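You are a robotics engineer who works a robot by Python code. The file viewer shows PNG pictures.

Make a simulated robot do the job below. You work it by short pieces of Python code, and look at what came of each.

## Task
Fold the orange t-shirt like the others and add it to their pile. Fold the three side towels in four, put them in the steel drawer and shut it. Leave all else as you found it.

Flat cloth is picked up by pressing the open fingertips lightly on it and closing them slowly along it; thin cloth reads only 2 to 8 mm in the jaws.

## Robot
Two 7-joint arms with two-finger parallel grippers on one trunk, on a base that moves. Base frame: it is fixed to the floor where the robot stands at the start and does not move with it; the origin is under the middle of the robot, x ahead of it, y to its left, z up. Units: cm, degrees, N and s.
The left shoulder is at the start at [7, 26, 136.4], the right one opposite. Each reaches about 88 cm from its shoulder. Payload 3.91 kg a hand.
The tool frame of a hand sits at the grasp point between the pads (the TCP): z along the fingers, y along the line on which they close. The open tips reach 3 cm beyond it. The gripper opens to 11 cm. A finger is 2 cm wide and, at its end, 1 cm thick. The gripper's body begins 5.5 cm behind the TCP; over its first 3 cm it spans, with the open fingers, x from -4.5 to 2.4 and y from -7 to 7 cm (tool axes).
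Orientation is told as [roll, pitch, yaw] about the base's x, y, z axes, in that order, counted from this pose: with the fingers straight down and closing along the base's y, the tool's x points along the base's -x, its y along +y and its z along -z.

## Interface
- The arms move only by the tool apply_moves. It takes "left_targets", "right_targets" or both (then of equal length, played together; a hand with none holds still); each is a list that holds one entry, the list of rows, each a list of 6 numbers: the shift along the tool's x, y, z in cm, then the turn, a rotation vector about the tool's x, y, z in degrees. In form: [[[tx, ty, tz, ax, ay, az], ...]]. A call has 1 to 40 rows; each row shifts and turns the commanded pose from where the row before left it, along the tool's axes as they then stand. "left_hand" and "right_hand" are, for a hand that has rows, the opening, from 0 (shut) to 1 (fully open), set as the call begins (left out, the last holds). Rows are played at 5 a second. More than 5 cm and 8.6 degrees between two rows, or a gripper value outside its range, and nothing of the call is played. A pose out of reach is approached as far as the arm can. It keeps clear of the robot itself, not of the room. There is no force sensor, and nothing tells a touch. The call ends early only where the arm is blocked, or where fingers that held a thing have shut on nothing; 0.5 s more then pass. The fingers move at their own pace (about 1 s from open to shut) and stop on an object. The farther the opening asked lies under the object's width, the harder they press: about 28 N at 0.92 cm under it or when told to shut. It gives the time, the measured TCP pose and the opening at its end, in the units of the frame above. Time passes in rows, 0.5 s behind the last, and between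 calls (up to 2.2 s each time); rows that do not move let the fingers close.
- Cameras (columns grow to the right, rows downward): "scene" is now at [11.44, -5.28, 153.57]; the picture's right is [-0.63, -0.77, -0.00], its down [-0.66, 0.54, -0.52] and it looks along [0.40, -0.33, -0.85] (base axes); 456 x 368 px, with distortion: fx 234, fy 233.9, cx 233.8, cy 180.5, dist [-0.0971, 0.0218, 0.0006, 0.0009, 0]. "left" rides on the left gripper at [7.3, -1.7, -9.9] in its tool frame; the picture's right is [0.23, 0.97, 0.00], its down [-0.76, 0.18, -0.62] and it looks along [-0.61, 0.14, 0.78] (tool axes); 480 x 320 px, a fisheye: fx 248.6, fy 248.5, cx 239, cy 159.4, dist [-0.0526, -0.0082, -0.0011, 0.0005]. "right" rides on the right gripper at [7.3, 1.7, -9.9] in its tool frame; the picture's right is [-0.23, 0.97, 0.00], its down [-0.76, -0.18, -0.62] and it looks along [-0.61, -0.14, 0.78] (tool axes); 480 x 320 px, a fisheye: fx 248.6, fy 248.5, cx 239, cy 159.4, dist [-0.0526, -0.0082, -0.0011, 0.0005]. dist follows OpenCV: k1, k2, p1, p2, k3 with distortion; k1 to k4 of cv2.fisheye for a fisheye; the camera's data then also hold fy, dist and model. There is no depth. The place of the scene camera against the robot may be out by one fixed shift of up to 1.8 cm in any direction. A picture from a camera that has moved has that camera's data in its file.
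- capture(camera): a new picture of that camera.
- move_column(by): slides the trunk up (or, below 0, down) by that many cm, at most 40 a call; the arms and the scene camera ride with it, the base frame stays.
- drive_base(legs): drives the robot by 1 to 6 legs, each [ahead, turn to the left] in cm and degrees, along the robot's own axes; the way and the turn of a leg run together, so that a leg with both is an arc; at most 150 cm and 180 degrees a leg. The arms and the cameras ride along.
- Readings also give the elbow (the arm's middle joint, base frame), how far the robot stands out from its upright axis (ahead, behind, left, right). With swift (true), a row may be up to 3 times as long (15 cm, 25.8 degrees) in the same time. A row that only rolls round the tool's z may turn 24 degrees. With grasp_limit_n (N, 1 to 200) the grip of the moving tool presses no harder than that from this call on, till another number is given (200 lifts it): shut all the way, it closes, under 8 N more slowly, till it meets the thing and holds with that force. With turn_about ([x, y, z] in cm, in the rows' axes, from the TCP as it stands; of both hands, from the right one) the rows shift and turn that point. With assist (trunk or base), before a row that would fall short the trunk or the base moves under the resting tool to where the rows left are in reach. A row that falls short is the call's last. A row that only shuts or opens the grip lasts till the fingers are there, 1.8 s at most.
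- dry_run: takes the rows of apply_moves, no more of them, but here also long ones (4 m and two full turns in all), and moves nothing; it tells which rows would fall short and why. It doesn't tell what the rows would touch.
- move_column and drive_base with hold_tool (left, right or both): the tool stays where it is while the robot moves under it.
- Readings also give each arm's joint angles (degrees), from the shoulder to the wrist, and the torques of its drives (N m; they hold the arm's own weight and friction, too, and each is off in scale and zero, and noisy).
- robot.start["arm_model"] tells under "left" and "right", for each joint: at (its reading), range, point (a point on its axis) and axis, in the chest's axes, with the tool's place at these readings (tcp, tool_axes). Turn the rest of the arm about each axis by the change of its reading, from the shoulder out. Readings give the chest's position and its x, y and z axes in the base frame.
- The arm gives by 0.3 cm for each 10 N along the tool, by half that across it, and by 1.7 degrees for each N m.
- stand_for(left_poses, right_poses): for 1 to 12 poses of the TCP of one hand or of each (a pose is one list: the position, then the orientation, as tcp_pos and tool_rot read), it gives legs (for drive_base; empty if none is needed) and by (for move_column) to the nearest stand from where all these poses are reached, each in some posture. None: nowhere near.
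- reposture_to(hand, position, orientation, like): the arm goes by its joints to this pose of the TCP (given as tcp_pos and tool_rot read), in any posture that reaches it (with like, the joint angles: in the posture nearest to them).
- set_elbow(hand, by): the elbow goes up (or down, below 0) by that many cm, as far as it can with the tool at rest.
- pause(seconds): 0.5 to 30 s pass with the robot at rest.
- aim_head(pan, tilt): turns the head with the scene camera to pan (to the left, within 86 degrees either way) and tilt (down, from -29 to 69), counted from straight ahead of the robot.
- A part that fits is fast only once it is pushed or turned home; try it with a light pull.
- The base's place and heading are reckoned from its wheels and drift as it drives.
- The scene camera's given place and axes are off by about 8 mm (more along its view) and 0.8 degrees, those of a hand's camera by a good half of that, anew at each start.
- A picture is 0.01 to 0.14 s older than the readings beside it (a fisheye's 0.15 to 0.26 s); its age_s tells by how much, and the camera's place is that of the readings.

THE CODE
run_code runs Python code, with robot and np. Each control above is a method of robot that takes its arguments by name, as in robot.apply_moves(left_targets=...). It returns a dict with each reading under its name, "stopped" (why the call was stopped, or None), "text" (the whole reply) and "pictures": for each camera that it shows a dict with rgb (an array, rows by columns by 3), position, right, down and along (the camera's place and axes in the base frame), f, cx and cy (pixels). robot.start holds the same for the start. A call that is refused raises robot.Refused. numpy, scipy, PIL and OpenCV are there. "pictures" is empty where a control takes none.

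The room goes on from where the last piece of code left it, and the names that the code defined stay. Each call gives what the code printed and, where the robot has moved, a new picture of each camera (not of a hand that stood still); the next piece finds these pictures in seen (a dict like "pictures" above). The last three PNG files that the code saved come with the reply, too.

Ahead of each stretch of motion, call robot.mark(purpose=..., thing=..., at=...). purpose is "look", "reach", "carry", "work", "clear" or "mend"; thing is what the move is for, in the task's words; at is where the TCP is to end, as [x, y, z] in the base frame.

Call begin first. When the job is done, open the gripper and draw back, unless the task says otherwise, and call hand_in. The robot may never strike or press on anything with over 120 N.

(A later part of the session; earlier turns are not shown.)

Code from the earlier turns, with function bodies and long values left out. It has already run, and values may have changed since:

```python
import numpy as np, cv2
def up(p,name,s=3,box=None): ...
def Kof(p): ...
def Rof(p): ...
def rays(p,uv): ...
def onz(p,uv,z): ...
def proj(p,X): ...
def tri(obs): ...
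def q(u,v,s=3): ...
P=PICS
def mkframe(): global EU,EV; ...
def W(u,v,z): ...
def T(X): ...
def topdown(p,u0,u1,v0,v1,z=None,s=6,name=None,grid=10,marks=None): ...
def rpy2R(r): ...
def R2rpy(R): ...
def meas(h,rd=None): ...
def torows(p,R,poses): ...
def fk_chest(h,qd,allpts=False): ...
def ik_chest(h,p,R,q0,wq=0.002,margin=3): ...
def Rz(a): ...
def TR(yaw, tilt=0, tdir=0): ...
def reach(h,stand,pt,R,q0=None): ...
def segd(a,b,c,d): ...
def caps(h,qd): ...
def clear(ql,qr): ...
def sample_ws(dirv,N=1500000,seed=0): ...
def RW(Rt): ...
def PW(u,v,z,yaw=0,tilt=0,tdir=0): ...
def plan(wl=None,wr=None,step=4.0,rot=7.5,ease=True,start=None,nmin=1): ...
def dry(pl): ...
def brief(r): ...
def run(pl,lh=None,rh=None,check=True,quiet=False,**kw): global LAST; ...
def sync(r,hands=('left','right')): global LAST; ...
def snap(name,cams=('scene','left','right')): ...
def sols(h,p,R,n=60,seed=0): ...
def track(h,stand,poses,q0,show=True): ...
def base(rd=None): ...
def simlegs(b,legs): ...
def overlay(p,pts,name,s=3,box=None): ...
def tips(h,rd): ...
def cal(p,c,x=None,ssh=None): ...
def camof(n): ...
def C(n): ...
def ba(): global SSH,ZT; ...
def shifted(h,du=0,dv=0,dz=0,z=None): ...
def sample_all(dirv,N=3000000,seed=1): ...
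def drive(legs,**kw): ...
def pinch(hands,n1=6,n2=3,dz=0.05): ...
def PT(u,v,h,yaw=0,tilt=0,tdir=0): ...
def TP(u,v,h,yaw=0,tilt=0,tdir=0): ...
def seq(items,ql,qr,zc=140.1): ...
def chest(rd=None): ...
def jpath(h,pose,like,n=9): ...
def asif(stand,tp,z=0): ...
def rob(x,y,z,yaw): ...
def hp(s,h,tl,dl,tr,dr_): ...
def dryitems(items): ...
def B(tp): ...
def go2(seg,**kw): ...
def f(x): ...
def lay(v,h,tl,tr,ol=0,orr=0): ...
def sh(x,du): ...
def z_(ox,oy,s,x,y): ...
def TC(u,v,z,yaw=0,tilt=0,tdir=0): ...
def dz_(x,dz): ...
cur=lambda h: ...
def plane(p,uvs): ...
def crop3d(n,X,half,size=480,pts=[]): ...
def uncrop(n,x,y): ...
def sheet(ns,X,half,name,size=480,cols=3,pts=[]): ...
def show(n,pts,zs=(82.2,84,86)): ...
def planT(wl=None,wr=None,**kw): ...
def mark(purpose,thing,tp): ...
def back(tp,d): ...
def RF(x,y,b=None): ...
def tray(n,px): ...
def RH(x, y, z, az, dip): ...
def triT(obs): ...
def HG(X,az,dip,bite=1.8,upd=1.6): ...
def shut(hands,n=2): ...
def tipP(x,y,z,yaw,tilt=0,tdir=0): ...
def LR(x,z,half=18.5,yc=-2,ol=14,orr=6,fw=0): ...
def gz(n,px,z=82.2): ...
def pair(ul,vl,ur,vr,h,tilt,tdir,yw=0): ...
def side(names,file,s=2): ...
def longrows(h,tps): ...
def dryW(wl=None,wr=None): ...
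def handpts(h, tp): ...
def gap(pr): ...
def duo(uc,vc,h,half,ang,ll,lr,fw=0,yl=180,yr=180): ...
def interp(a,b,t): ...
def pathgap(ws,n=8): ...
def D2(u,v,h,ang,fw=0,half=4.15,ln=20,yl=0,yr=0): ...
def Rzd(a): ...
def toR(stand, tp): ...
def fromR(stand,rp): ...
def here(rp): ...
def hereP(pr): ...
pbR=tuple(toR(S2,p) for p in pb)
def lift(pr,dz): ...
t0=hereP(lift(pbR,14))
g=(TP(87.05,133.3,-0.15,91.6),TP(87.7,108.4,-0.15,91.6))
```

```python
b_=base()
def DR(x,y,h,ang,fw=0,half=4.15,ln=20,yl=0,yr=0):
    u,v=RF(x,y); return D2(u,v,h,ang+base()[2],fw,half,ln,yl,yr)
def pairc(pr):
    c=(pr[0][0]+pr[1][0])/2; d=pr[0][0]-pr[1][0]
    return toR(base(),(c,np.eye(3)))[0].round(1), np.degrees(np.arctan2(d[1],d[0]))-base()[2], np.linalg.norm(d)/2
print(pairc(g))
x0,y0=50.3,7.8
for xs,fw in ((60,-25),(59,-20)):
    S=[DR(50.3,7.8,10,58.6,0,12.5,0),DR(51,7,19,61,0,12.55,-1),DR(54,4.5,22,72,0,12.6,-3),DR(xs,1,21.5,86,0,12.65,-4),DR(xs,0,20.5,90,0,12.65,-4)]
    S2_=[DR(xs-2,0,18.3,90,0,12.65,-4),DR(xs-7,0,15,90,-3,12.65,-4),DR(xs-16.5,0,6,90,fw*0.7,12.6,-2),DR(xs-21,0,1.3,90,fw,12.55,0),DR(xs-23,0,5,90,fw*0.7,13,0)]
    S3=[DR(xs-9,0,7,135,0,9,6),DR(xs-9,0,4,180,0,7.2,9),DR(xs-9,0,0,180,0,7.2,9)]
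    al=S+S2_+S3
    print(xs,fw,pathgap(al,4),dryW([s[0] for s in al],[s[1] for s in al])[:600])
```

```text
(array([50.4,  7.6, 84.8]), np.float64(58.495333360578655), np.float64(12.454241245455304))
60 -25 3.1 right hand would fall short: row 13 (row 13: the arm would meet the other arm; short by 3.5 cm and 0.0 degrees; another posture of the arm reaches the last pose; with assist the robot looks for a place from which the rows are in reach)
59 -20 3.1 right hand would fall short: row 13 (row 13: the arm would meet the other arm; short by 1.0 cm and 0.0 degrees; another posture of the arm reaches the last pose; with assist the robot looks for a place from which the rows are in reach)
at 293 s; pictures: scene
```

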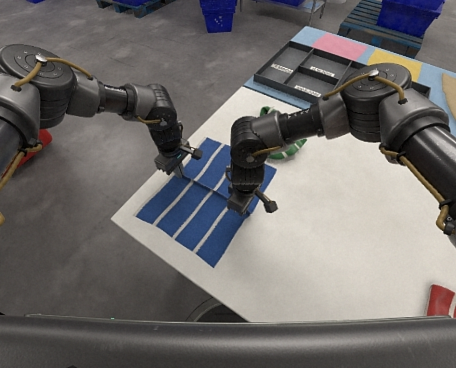

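```python
def along(c,ang,s):  # point s cm from c towards n=(-sin,cos) of ang (towards the robot for ang~90)
    a=np.radians(ang);return c[0]-s*np.sin(a),c[1]+s*np.cos(a)
for ang,c in ((68,(58,-3)),(65,(58,-4)),(72,(58,-2))):
    fw=-22
    S=[DR(50.3,7.8,10,58.6,0,12.5,0),DR(51,6.5,19,60,0,12.55,-1),DR((51+c[0])/2,(6.5+c[1])/2,22,(60+ang)/2,0,12.6,-3),DR(*c,20.8,ang,0,12.65,-4)]
    S2_=[DR(*along(c,ang,2),18.3,ang,0,12.65,-4),DR(*along(c,ang,7),15,ang,-3,12.65,-4),DR(*along(c,ang,16.5),6,ang,fw*0.7,12.6,-2),DR(*along(c,ang,21),1.3,ang,fw,12.55,0),DR(*along(c,ang,23),5,ang,fw*0.7,13,0)]
    m=along(c,ang,12.3)
    S3=[DR(*m,7,ang+45,0,9,6),DR(*m,4,ang+90,0,7.2,9),DR(*m,0,ang+90,0,7.2,9),DR(*m,14,ang+90,0,7.2,9)]
    al=S+S2_+S3
    print(ang,c,pathgap(al,4),dryW([s[0] for s in al],[s[1] for s in al])[:600],[p[0].round(0) for p in S[-1]])
```

```text
68 (58, -3) 3.1 every row is in reach [array([ 97., 128., 106.]), array([102., 104., 106.])]
65 (58, -4) 3.1 every row is in reach [array([ 98., 128., 106.]), array([102., 103., 106.])]
72 (58, -2) 3.1 every row is in reach [array([ 96., 129., 106.]), array([102., 105., 106.])]
at 293 s; pictures: scene
```

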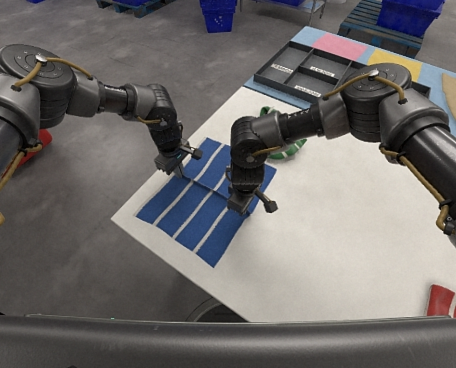

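```python
ang,c=68,(58,-3);fw=-22
S=[DR(50.3,7.8,10,58.6,0,12.5,0),DR(51,6.5,19,60,0,12.55,-1),DR((51+c[0])/2,(6.5+c[1])/2,22,(60+ang)/2,0,12.6,-3),DR(*c,21.3,ang,0,12.65,-4)]
mark('work','blue side towel',S[-1][1])
r=run(planT([s[0] for s in S],[s[1] for s in S],step=2.4))
snap('d3')
up(P['d3s'],'a.png',3);side(['d3l','d3r'],'b.png')
```

```text
t 296.6 stop None | base [76.9, 63.83, 12.2] chest 130.4
 left uvz [ 97.15 128.15 106.3 ] err [ 0.03 -0.11  0.01] 0.3deg w 0.24 elb [ 74. 129. 139.] q [ 106   -2 -124   63  -68   27 -137]
 right uvz [101.93 103.89 106.27] err [ 0.06  0.05 -0.02] 0.3deg w 0.24 elb [102.  83. 142.] q [ 110   13 -119   95  -68   18  102]
at 297 s; pictures: scene, right, left, a.png, b.png
```

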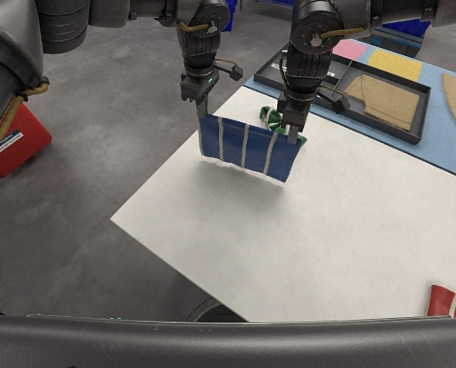

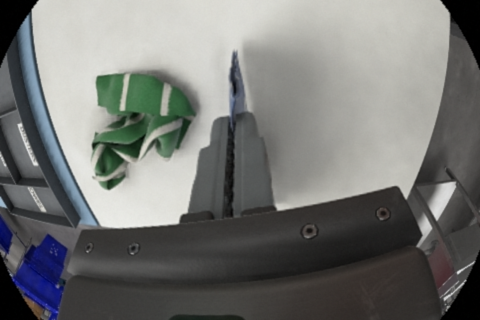

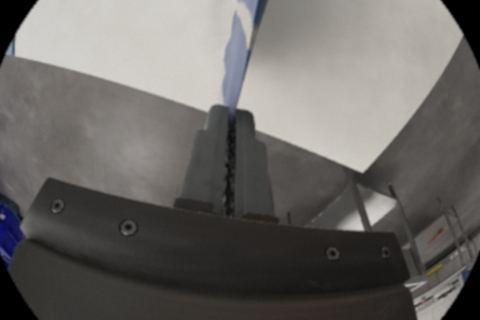

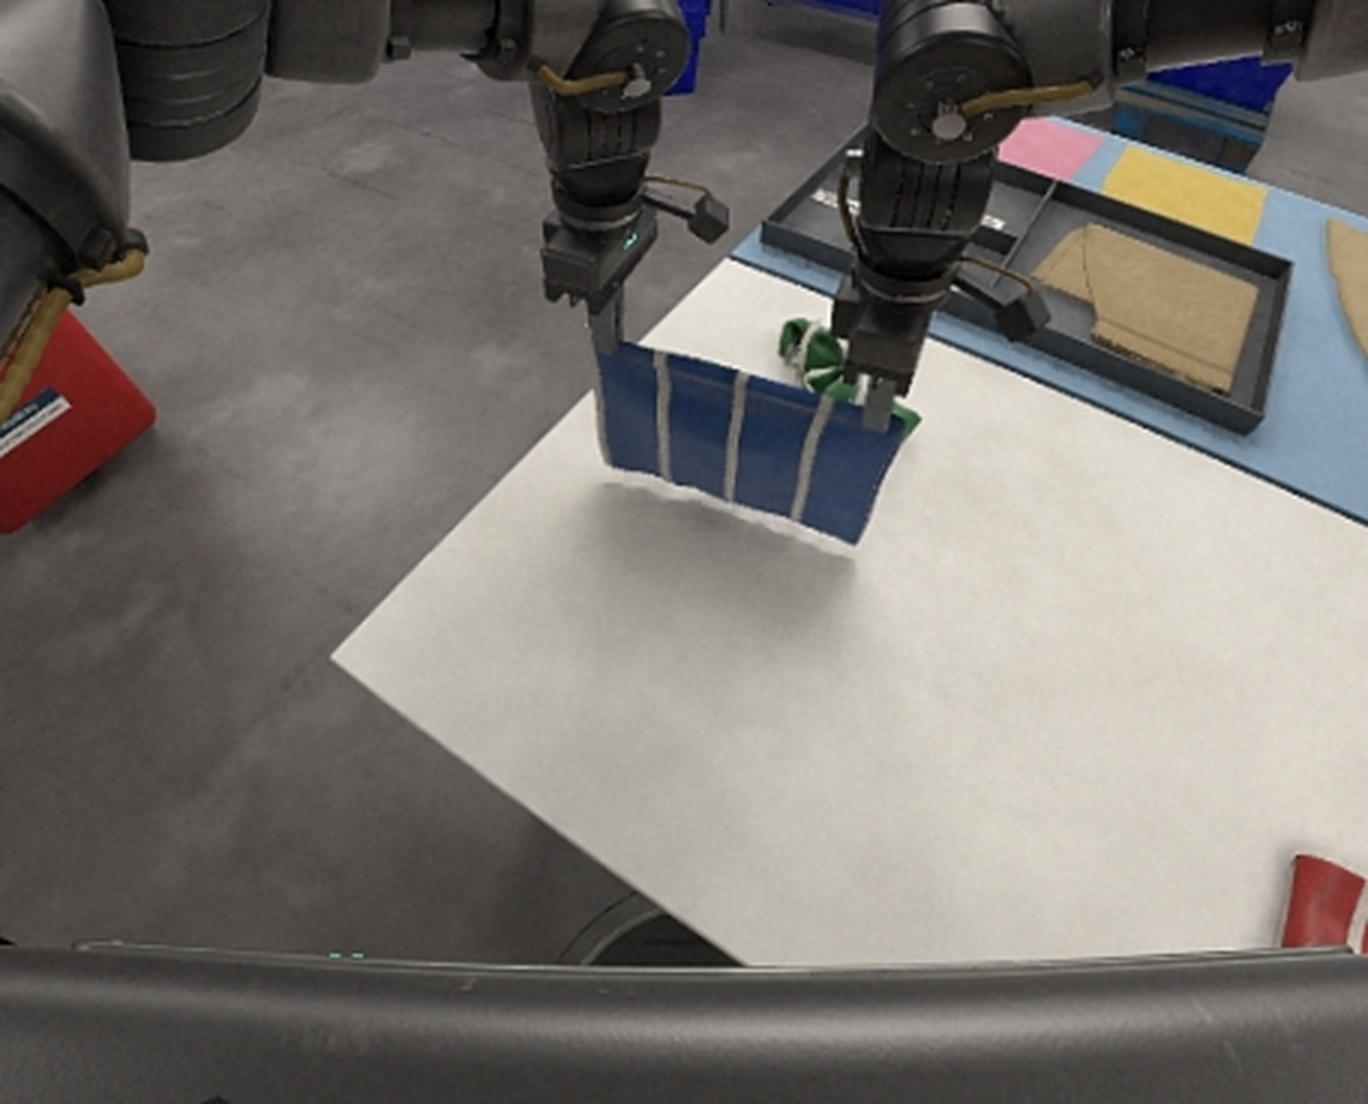

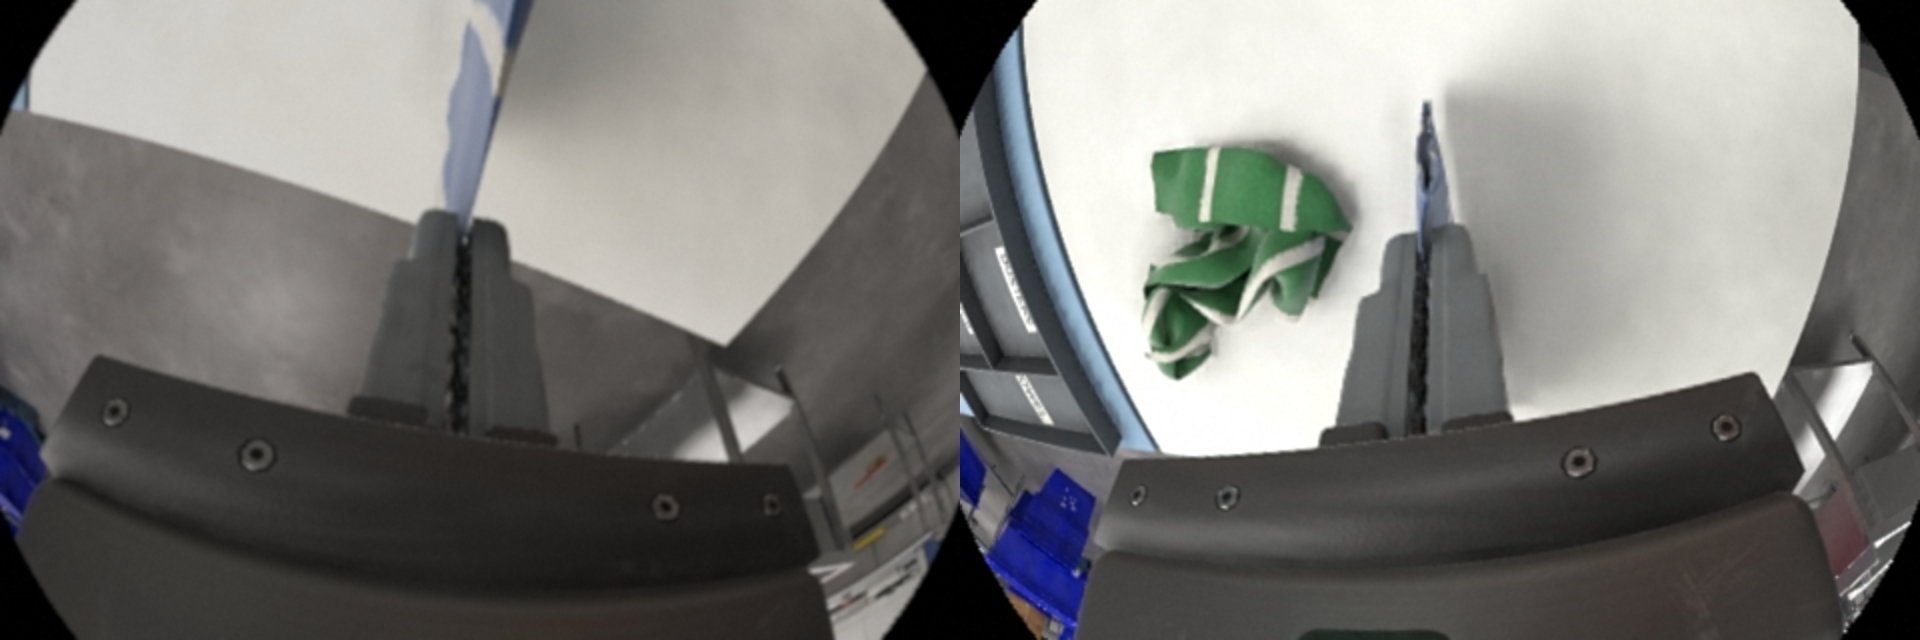

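```python
S2_=[DR(*along(c,ang,2.2),18.8,ang,0,12.65,-4),DR(*along(c,ang,7.3),15.2,ang,-3,12.65,-4),DR(*along(c,ang,17),6,ang,fw*0.7,12.6,-2),DR(*along(c,ang,21.6),1.2,ang,fw,12.55,0)]
mark('work','blue side towel',S2_[-1][1])
r=run(planT([s[0] for s in S2_],[s[1] for s in S2_],step=1.9))
E=DR(*along(c,ang,23.6),5,ang,fw*0.7,12.8,0)
mark('clear','blue side towel',E[1])
r=run(planT([cur('left'),E[0]],[cur('right'),E[1]],step=1.5),lh=2.0,rh=2.0)
snap('d4')
up(P['d4s'],'a.png',3);side(['d4l','d4r'],'b.png');topdown(C('d4r'),68,112,92,138,s=20,name='c.png',grid=5,z=82.3)
```

```text
t 301.0 stop None | base [76.9, 63.83, 12.2] chest 130.5
 left uvz [ 74.7  124.06  86.  ] err [-0.09  0.03  0.02] 0.3deg w 0.24 elb [ 61. 144. 123.] q [  80   28 -126  121  -45  -47 -122]
 right uvz [79.56 99.54 85.98] err [-0.03  0.14 -0.  ] 0.4deg w 0.24 elb [ 89. 100. 123.] q [  82  -21 -134  118  -79  -32  167]
t 302.3 stop None | base [76.9, 63.83, 12.2] chest 130.4
 left uvz [ 73.01 123.95  89.88] err [-0.09 -0.01 -0.01] 0.2deg w 2.04 elb [ 62. 144. 127.] q [  87   27 -125  127  -55  -38 -110]
 right uvz [77.98 98.9  89.93] err [-0.01  0.07  0.04] 0.2deg w 2.04 elb [ 91.  99. 127.] q [  88  -18 -128  126  -76  -27  166]
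at 302 s; pictures: scene, right, left, a.png, b.png, c.png
```

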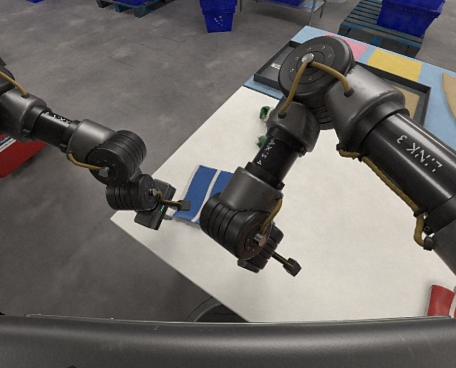

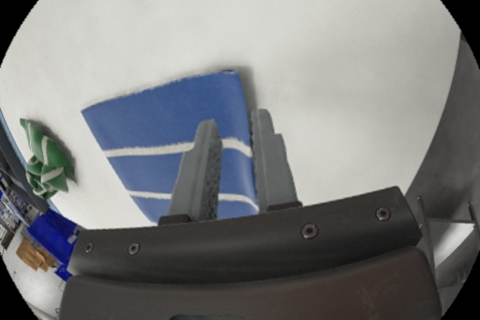

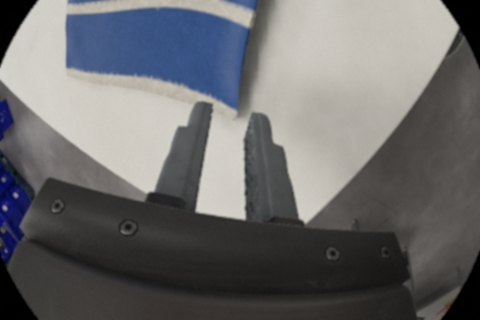

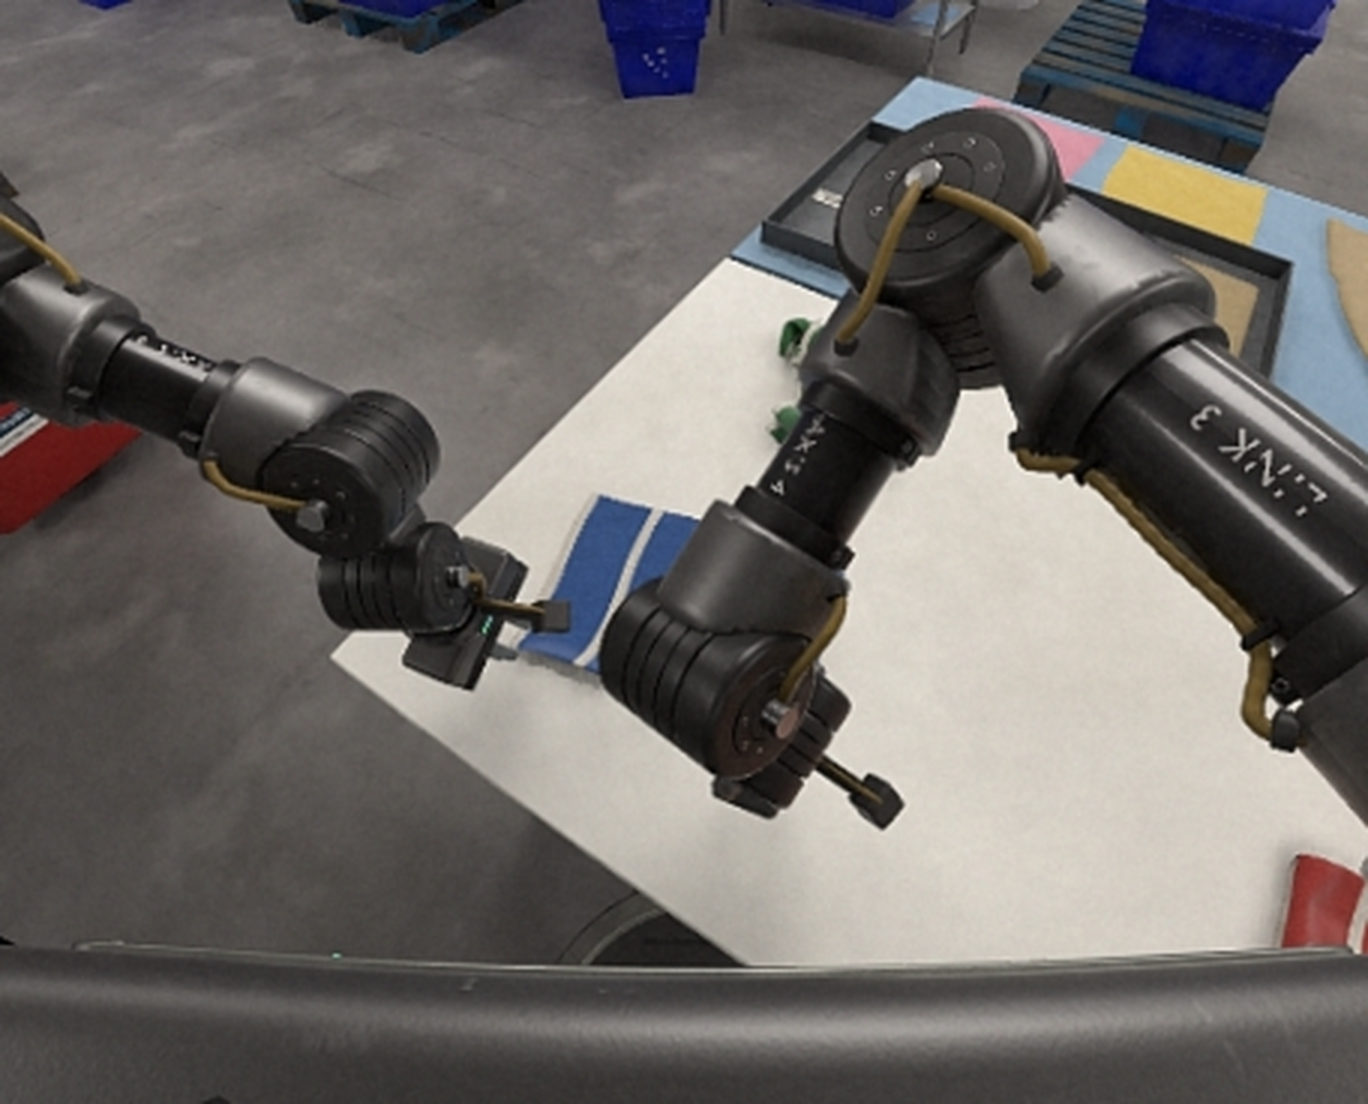

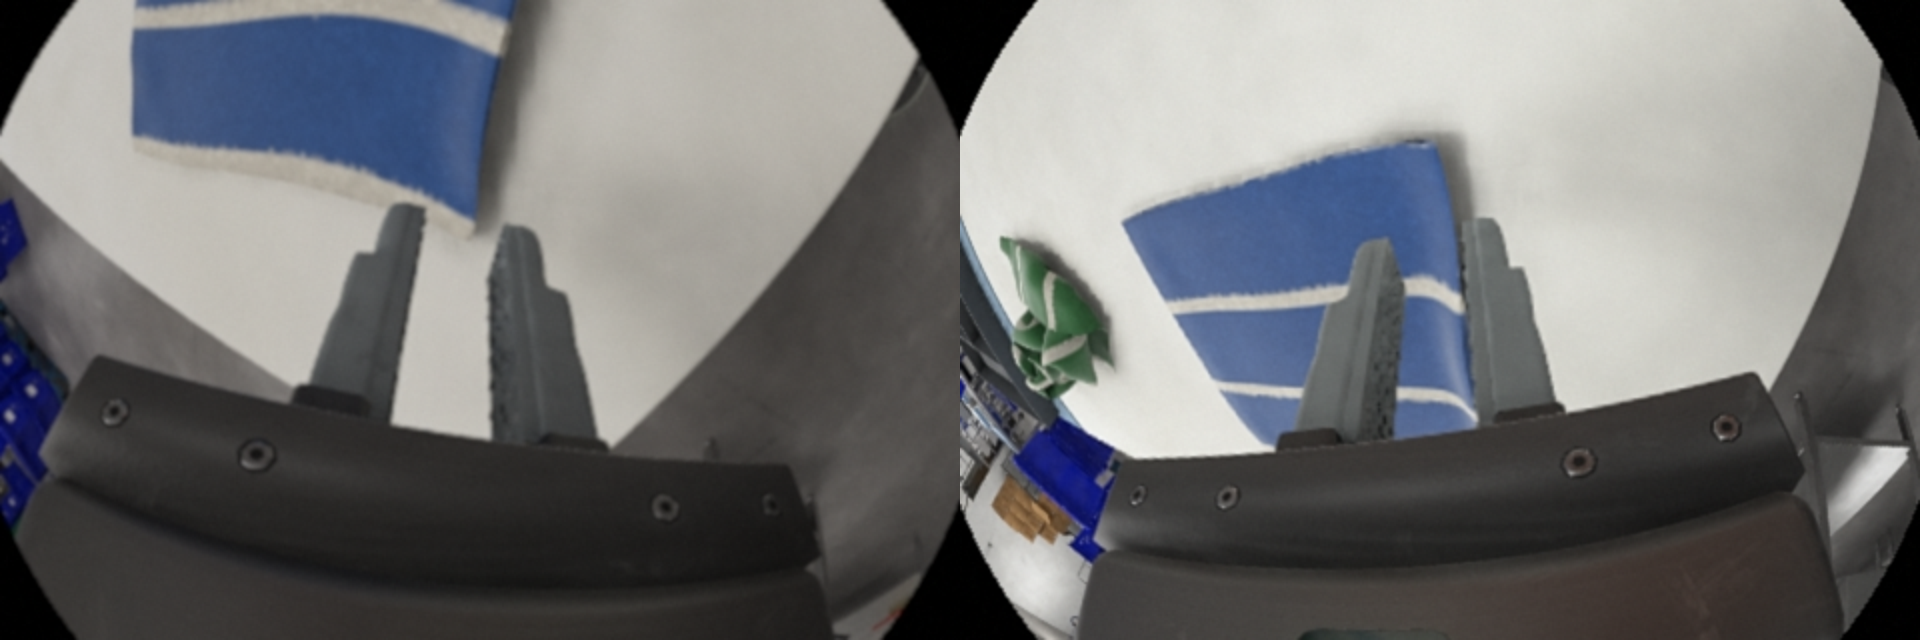

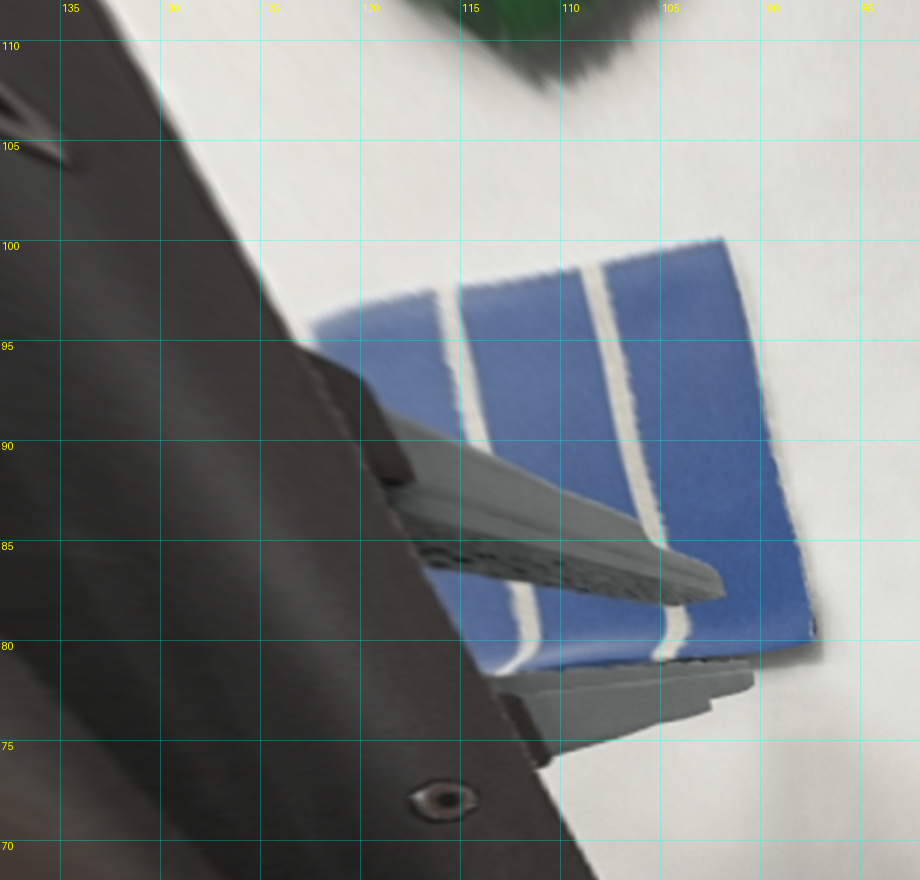

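```python
LF=gz('d4l',(66.5,75.5),82.3);LRm=gz('d4l',(236,119),82.9);RFf=gz('d4r',(81,110.5),82.3);RRm=gz('d4r',(238,71),82.9)
print(LF.round(1),LRm.round(1),RFf.round(1),RRm.round(1))
mf=(LF+RFf)[:2]/2;mr=(LRm+RRm)[:2]/2;Lm=np.linalg.norm(mf-mr);e=(mr-mf)/Lm
print(mf,mr,Lm,np.linalg.norm(LF-RFf),np.linalg.norm(LRm-RRm))
pf=mf+e*2.4;pn=mr-e*3.5;cc=(pf+pn)/2;half=np.linalg.norm(pf-pn)/2;an=np.degrees(np.arctan2(e[1],e[0]))%360
print(cc,half,an)
g=D2(*cc,0.07,an,0,half,9);pre=D2(*cc,4,an,0,half+0.3,9);mid=D2(cc[0]-3,cc[1]-0.5,7,an-42,-5,9.5,6)
print(pathgap([(cur('left'),cur('right')),mid,pre,g]))
pl=planT([mid[0],pre[0]],[mid[1],pre[1]],step=3)
print(dry(planT([mid[0],pre[0],g[0]],[mid[1],pre[1],g[1]],step=3)))
mark('reach','blue side towel',g[1])
r=run(pl,lh=7.0,rh=7.0)
snap('d5')
side(['d5l','d5r'],'b.png');topdown(C('d5r'),68,112,92,138,s=20,name='c.png',grid=5,z=82.3)
```

```text
[ 93.3 131.1  82.3] [ 73.7 126.1  82.9] [ 99.9 101.8  82.3] [79.7 97.  82.9]
[ 96.6  116.43] [ 76.69 111.59] 20.490715332141797 29.972338130691615 29.684336336745496
[ 87.18 114.14] 7.2953576660709025 193.6610571230808
3.7
every row is in reach
t 305.8 stop None | base [76.9, 63.83, 12.2] chest 130.4
 left uvz [ 79.3  112.19  88.96] err [-0.05 -0.04 -0.  ] 0.3deg w 7.00 elb [ 73. 132. 125.] q [  84    4 -118  113  -66  -25   -2]
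 right uvz [ 94.98 116.07  89.01] err [-0.04  0.03  0.05] 0.1deg w 6.97 elb [ 95.  96. 127.] q [  88   -9 -128   60  -55   24    4]
at 306 s; pictures: scene, right, left, b.png, c.png
```

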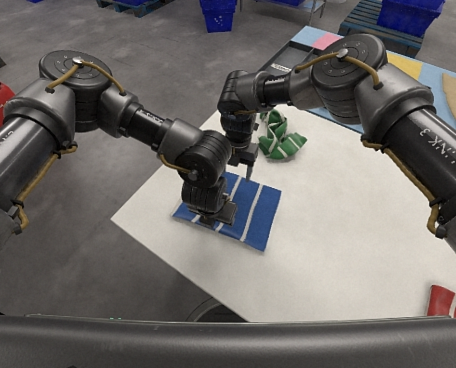

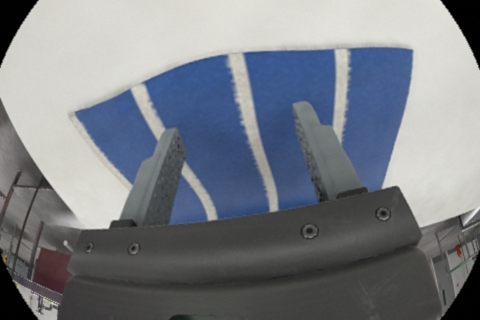

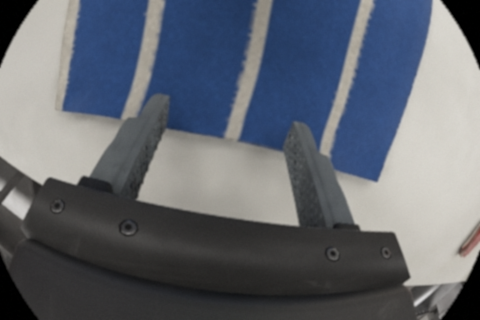

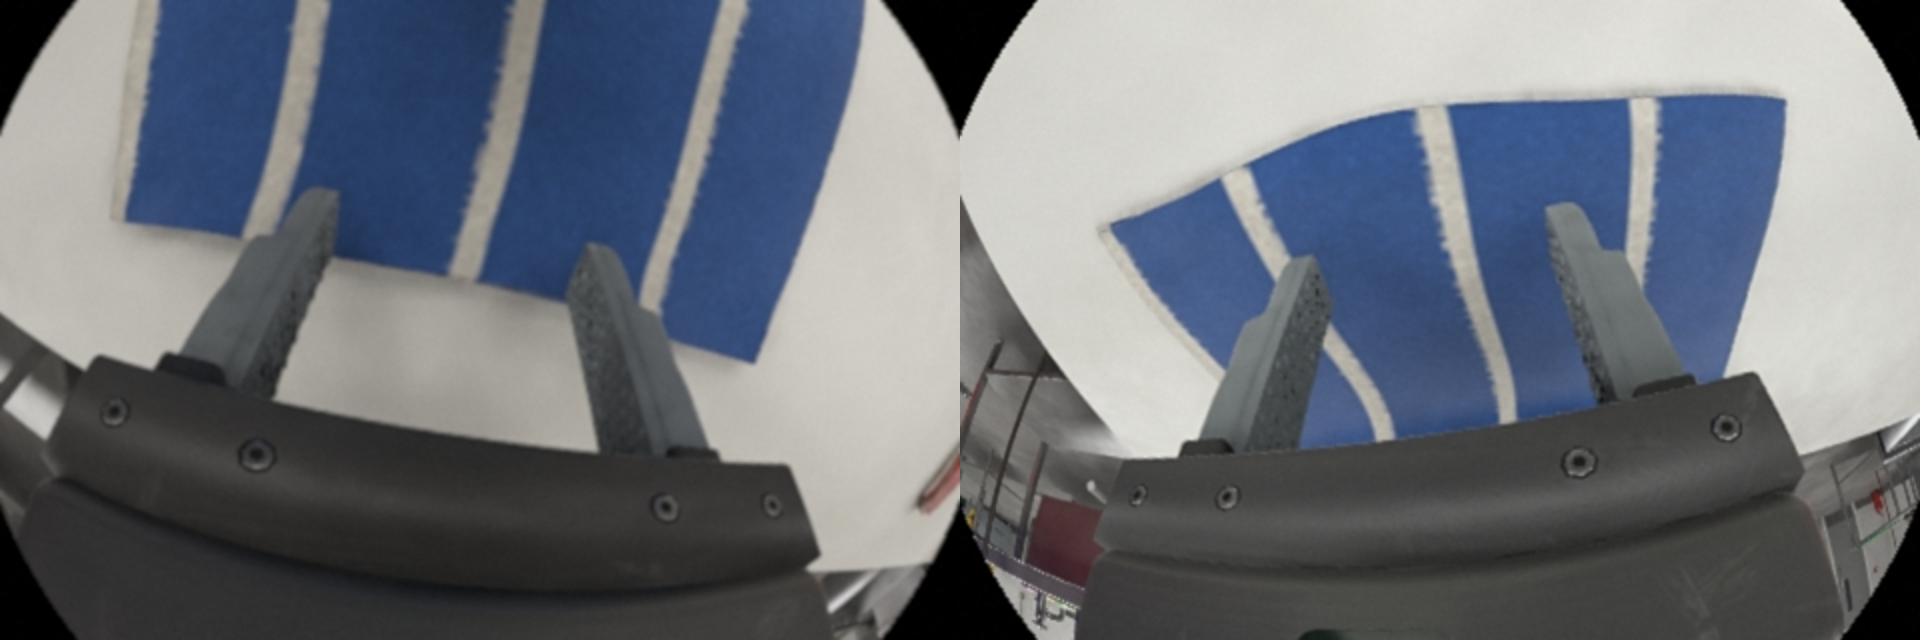

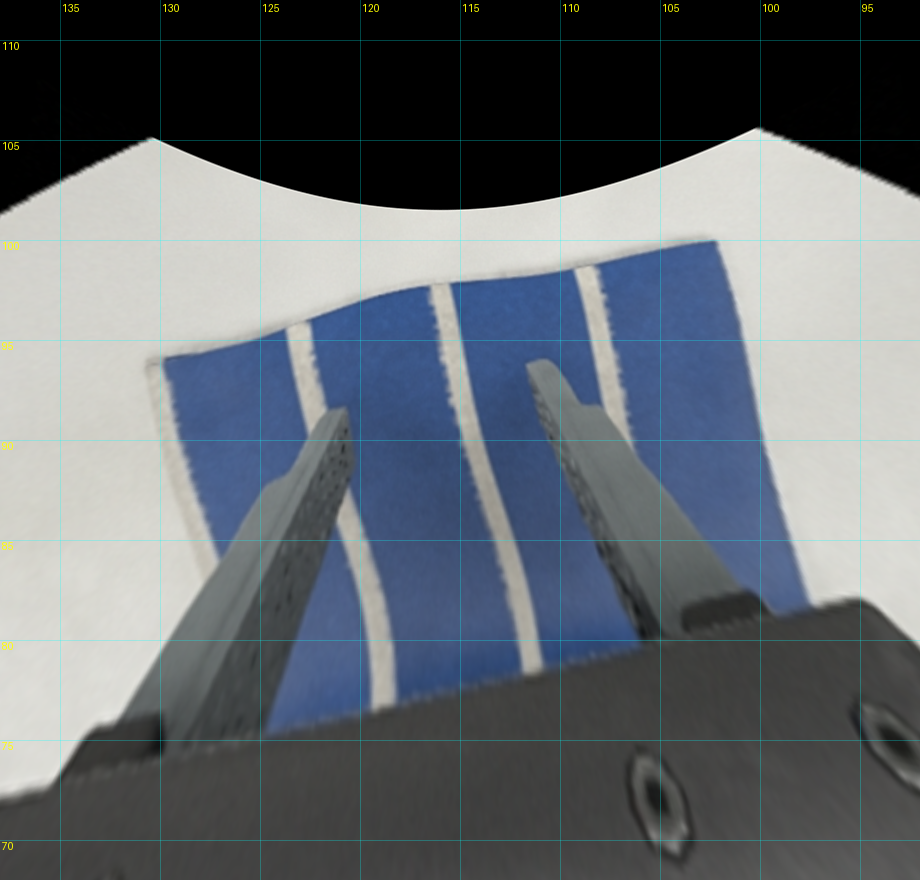

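```python
r=run(planT([g[0]],[g[1]],step=1.6),lh=7.0,rh=7.0)
r=pinch(['left','right'])
snap('d6')
side(['d6l','d6r'],'b.png');up(P['d6r'],'c.png',10,box=(160,40,320,160));up(P['d6s'],'a.png',3)
```

```text
t 306.8 stop None | base [76.9, 63.83, 12.2] chest 130.5
 left uvz [ 79.5  112.31  85.33] err [-0.14  0.01  0.3 ] 0.3deg w 7.00 elb [ 72. 132. 122.] q [  79    4 -119  108  -63  -28   -8]
 right uvz [ 94.74 116.07  85.34] err [0.01 0.1  0.31] 0.3deg w 6.97 elb [ 94.  96. 124.] q [  82  -11 -127   53  -56   23    0]
t 313.0 stop None | base [76.9, 63.83, 12.2] chest 130.5
 left uvz [ 79.53 112.25  85.33] err [-0.1  -0.05  0.3 ] 0.2deg w 0.37 elb [ 72. 132. 122.] q [  79    4 -119  108  -63  -28   -8]
 right uvz [ 94.66 116.02  85.35] err [-0.06  0.05  0.32] 0.3deg w 1.43 elb [ 94.  96. 123.] q [  82  -11 -127   52  -56   23    0]
t 314.5 stop None | base [76.9, 63.83, 12.2] chest 130.5
 left uvz [ 79.54 112.24  85.33] err [-0.1  -0.06  0.25] 0.2deg w 0.34 elb [ 72. 132. 122.] q [  79    4 -119  108  -63  -28   -8]
 right uvz [ 94.65 116.03  85.41] err [-0.07  0.06  0.33] 0.3deg w 1.02 elb [ 94.  96. 124.] q [  82  -11 -127   53  -56   23   -1]
at 315 s; pictures: scene, right, left, b.png, c.png, a.png
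```

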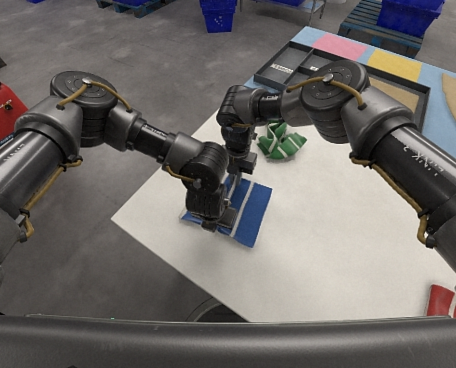

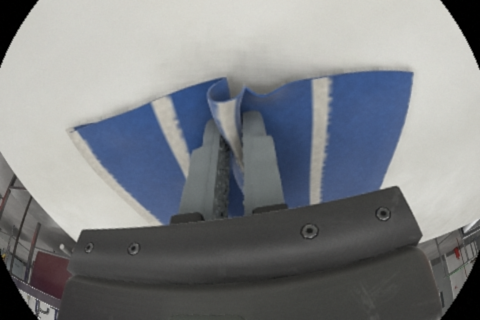

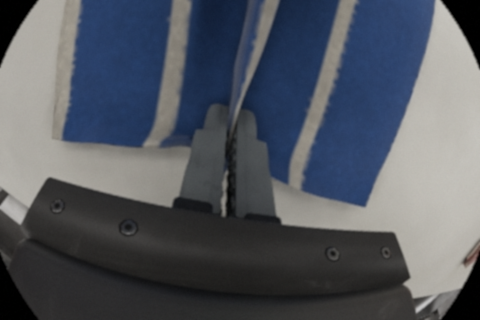

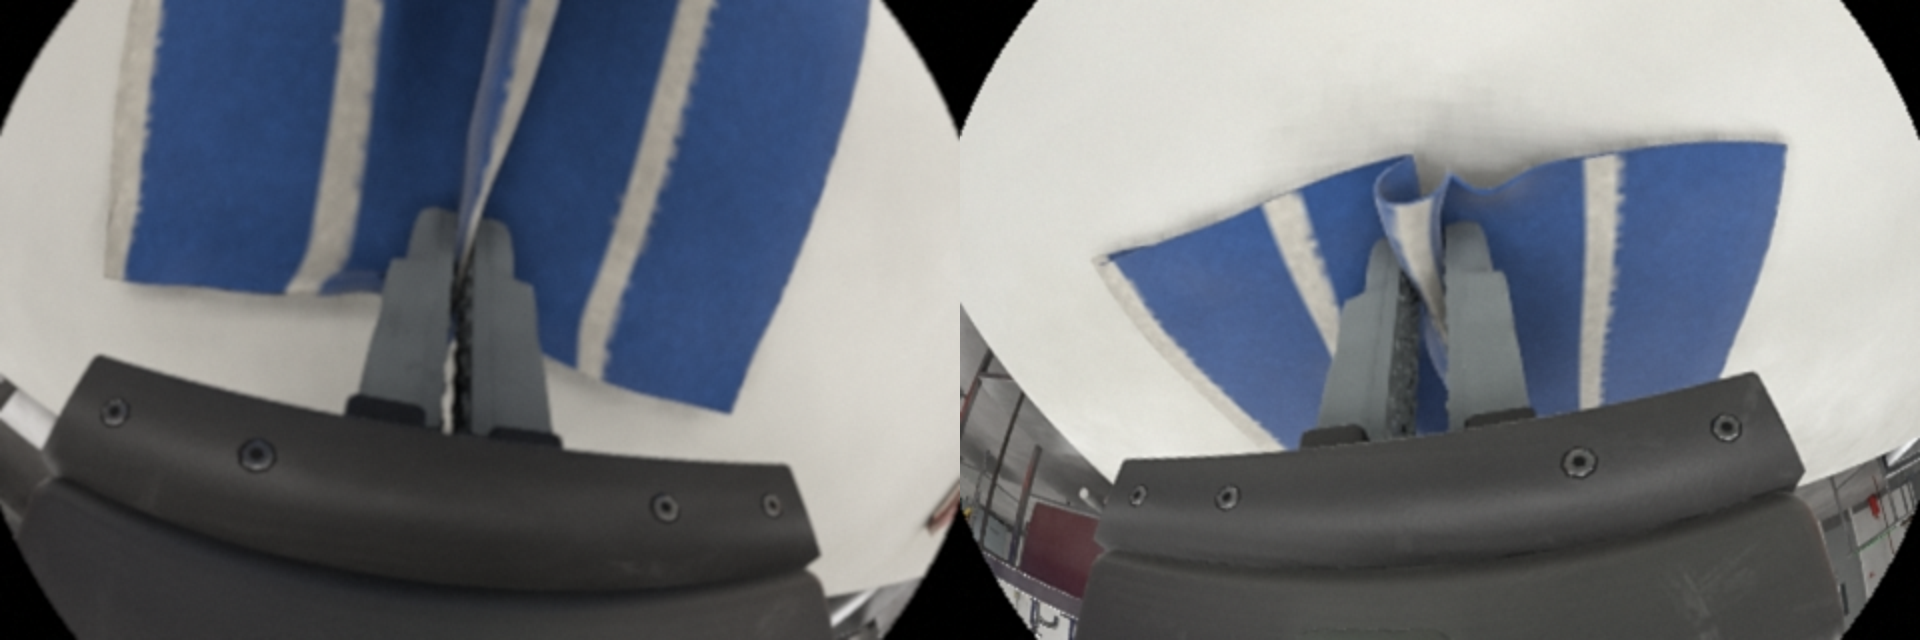

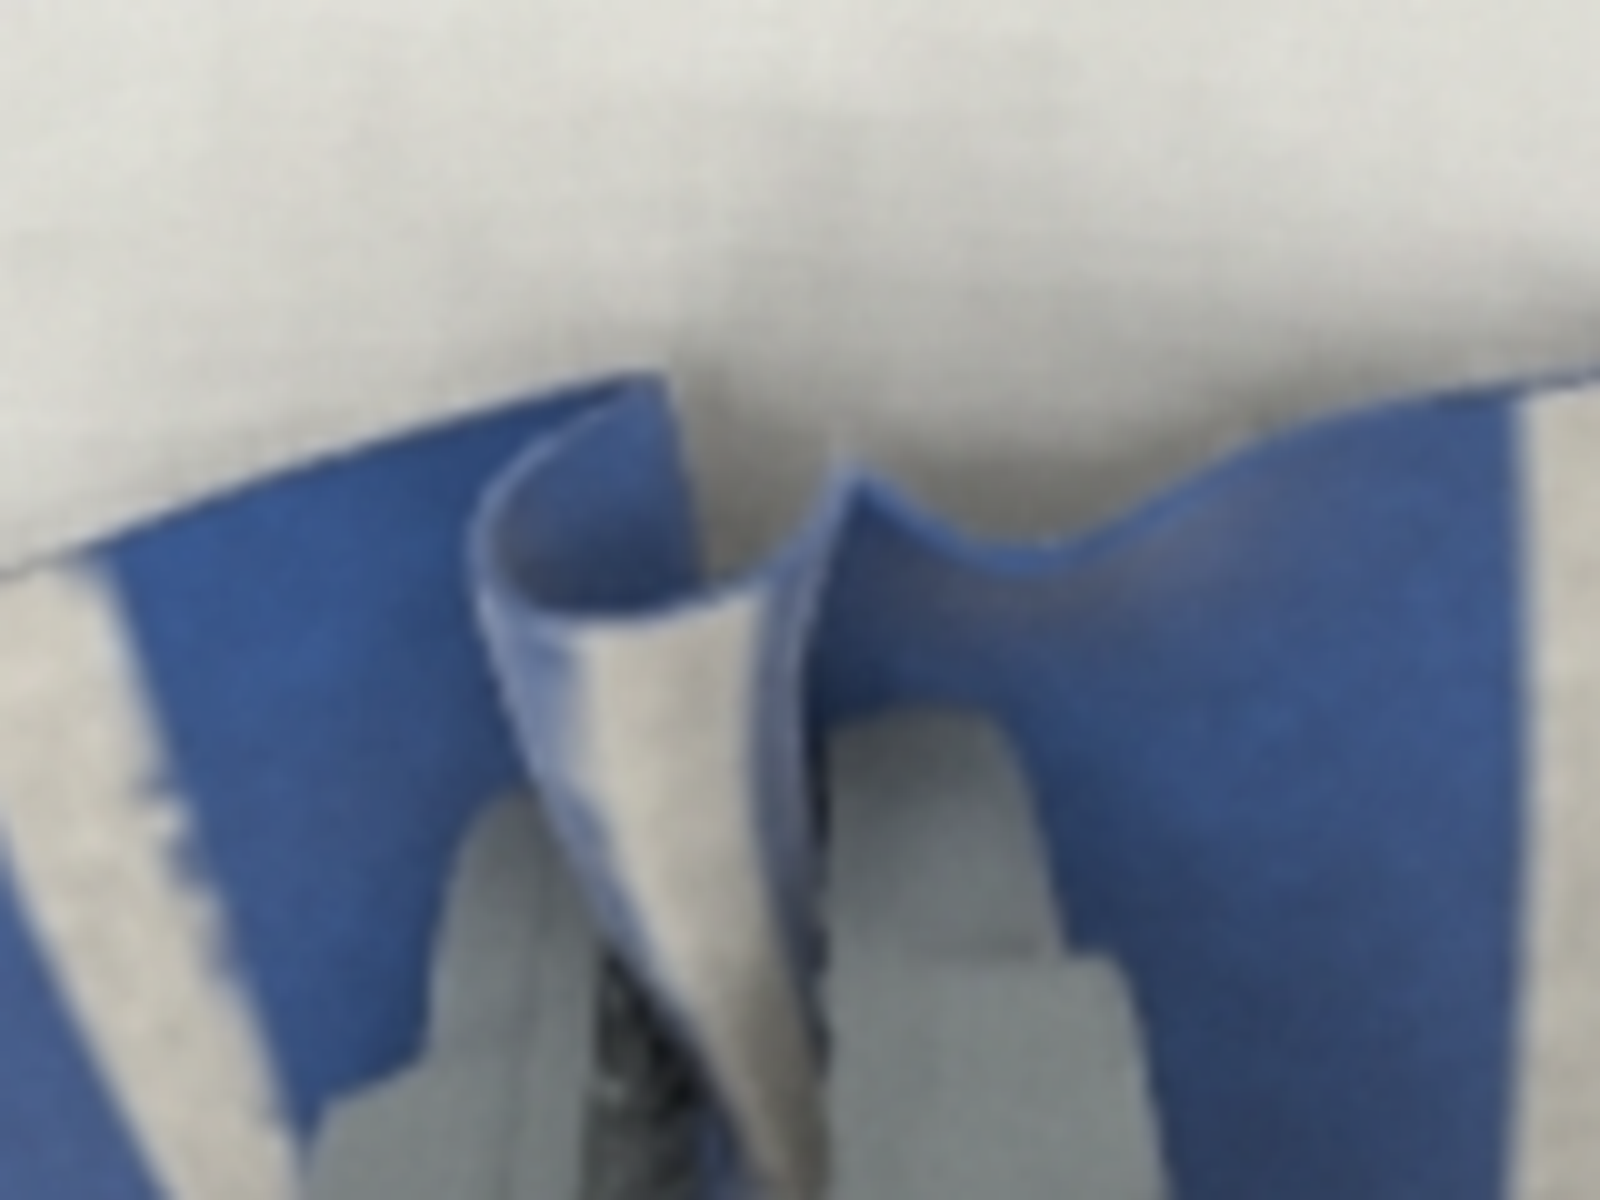

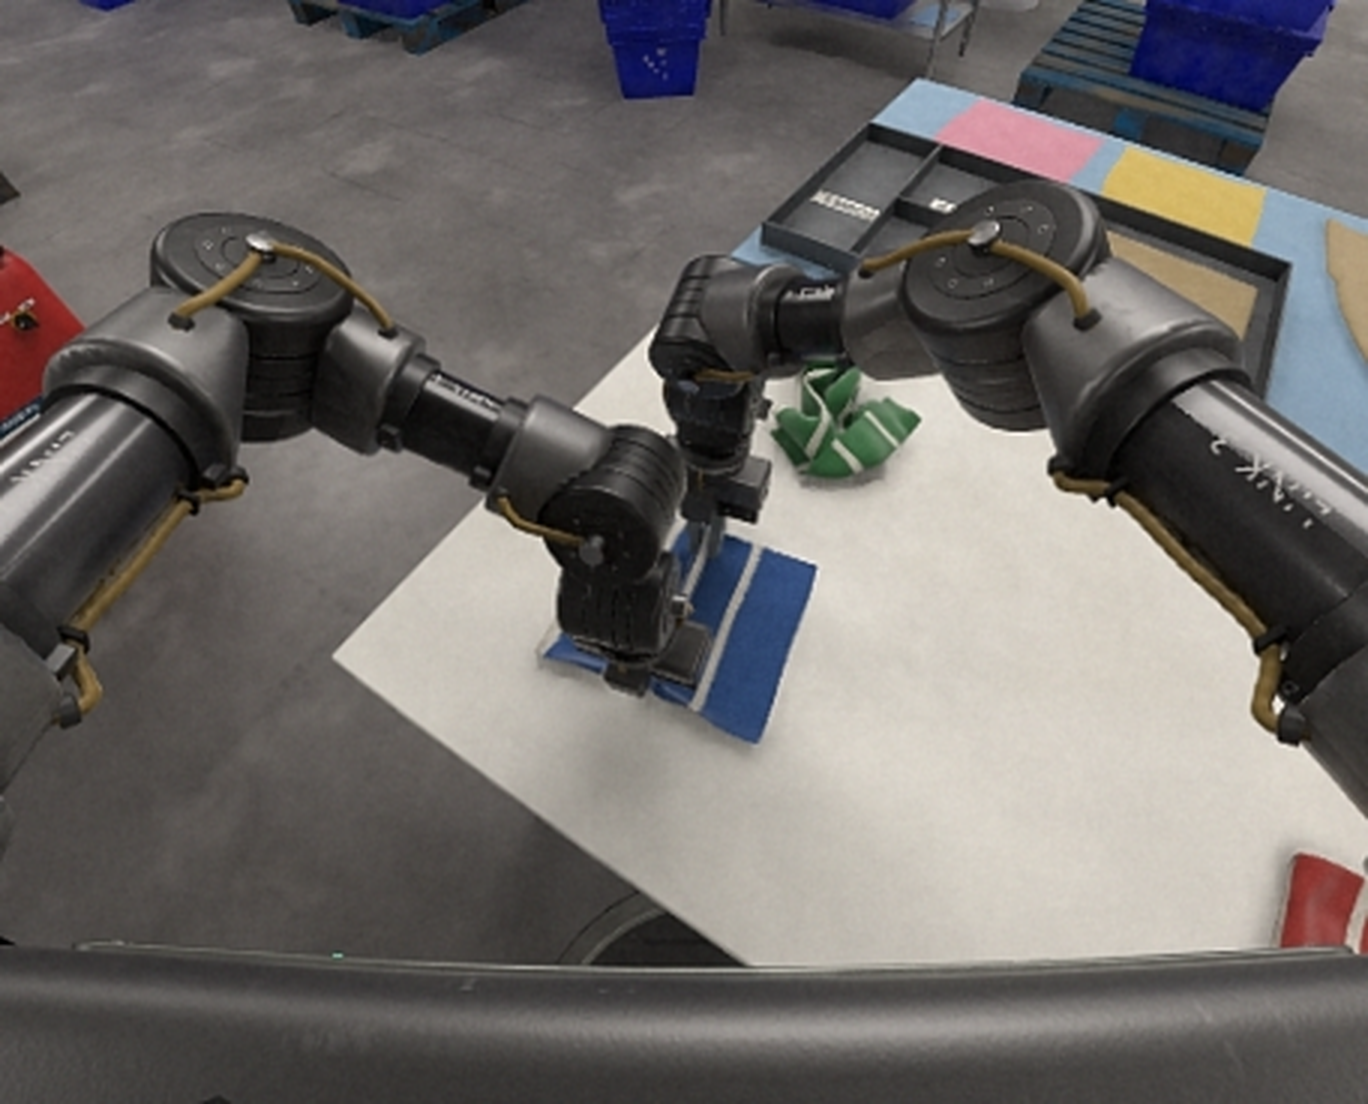

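```python
c0,a0,hf=pairc(g);a0=a0%360;print(c0,a0,hf)
for ang,c,fw in ((105,(52,7),-25),(115,(52,8),-25),(100,(53,6),-28)):
    S=[DR(c0[0],c0[1],7,a0,0,half,9),DR(c0[0]+0.5,c0[1]+0.5,13,a0-4,0,half+0.1,9)]
    for t in np.linspace(0,1,4)[1:]:
        S.append(DR(c0[0]+(c[0]-c0[0])*t,c0[1]+(c[1]-c0[1])*t,14,a0-4+(ang-a0+4)*t,0,half+0.15,9))
    S2_=[DR(*along(c,ang,2.4),11.2,ang,0,half+.15,9),DR(*along(c,ang,7),8.4,ang,-5,half+.15,9),DR(*along(c,ang,14.5),1.7,ang,fw,half+.1,9),DR(*along(c,ang,17.3),5.5,ang,fw*0.8,half+1.5,9)]
    al=S+S2_
    print(ang,c,pathgap(al,3),dryW([s[0] for s in al],[s[1] for s in al])[:500],[p[0].round(0) for p in S2_[2]])
```

```text
[46.6  2.1 85. ] 160.66105712308078 7.764661061191592
105 (52, 7) 3.7 every row is in reach [array([ 73., 115.,  86.]), array([ 84., 104.,  86.])]
115 (52, 8) 3.7 every row is in reach [array([ 73., 113.,  86.]), array([ 87., 104.,  86.])]
100 (53, 6) 3.7 every row is in reach [array([ 73., 116.,  86.]), array([ 84., 104.,  86.])]
at 315 s; pictures: scene
```

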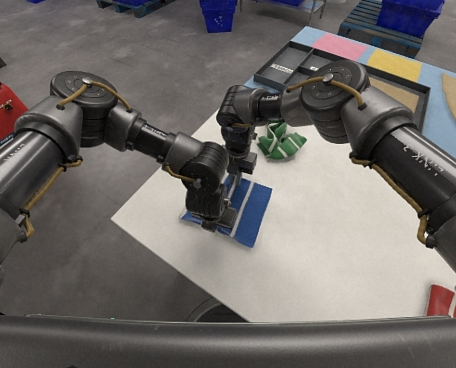

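```python
ang,c,fw=102,(56,8),-28
S=[DR(c0[0],c0[1],7,a0,0,half,9),DR(c0[0]+0.5,c0[1]+0.5,13,a0-4,0,half+0.1,9)]
for t in np.linspace(0,1,4)[1:]:
    S.append(DR(c0[0]+(c[0]-c0[0])*t,c0[1]+(c[1]-c0[1])*t,14,a0-4+(ang-a0+4)*t,0,half+0.15,9))
S2_=[DR(*along(c,ang,2.4),11.2,ang,0,half+.15,9),DR(*along(c,ang,7),8.4,ang,-5,half+.15,9),DR(*along(c,ang,14.5),1.7,ang,fw,half+.1,9),DR(*along(c,ang,17.3),5.5,ang,fw*0.8,half+1.5,9)]
al=S+S2_
print(dryW([s[0] for s in al],[s[1] for s in al])[:500])
mark('work','blue side towel',S[-1][1])
r=run(planT([s[0] for s in S],[s[1] for s in S],step=2.2,rot=6))
snap('d7')
side(['d7l','d7r'],'b.png');up(P['d7s'],'a.png',7,box=(140,110,300,220))
```

```text
every row is in reach
t 318.4 stop None | base [76.9, 63.83, 12.2] chest 130.5
 left uvz [ 86.14 129.79  99.06] err [-0.1  0.   0.1] 0.4deg w 0.34 elb [ 63. 143. 134.] q [  98   24 -116   97  -58    6  -95]
 right uvz [ 97.43 118.68  99.05] err [-0.    0.09  0.09] 0.2deg w 0.41 elb [ 99.  92. 130.] q [  90   -1 -103   64  -71   11   55]
at 318 s; pictures: scene, right, left, b.png, a.png
```

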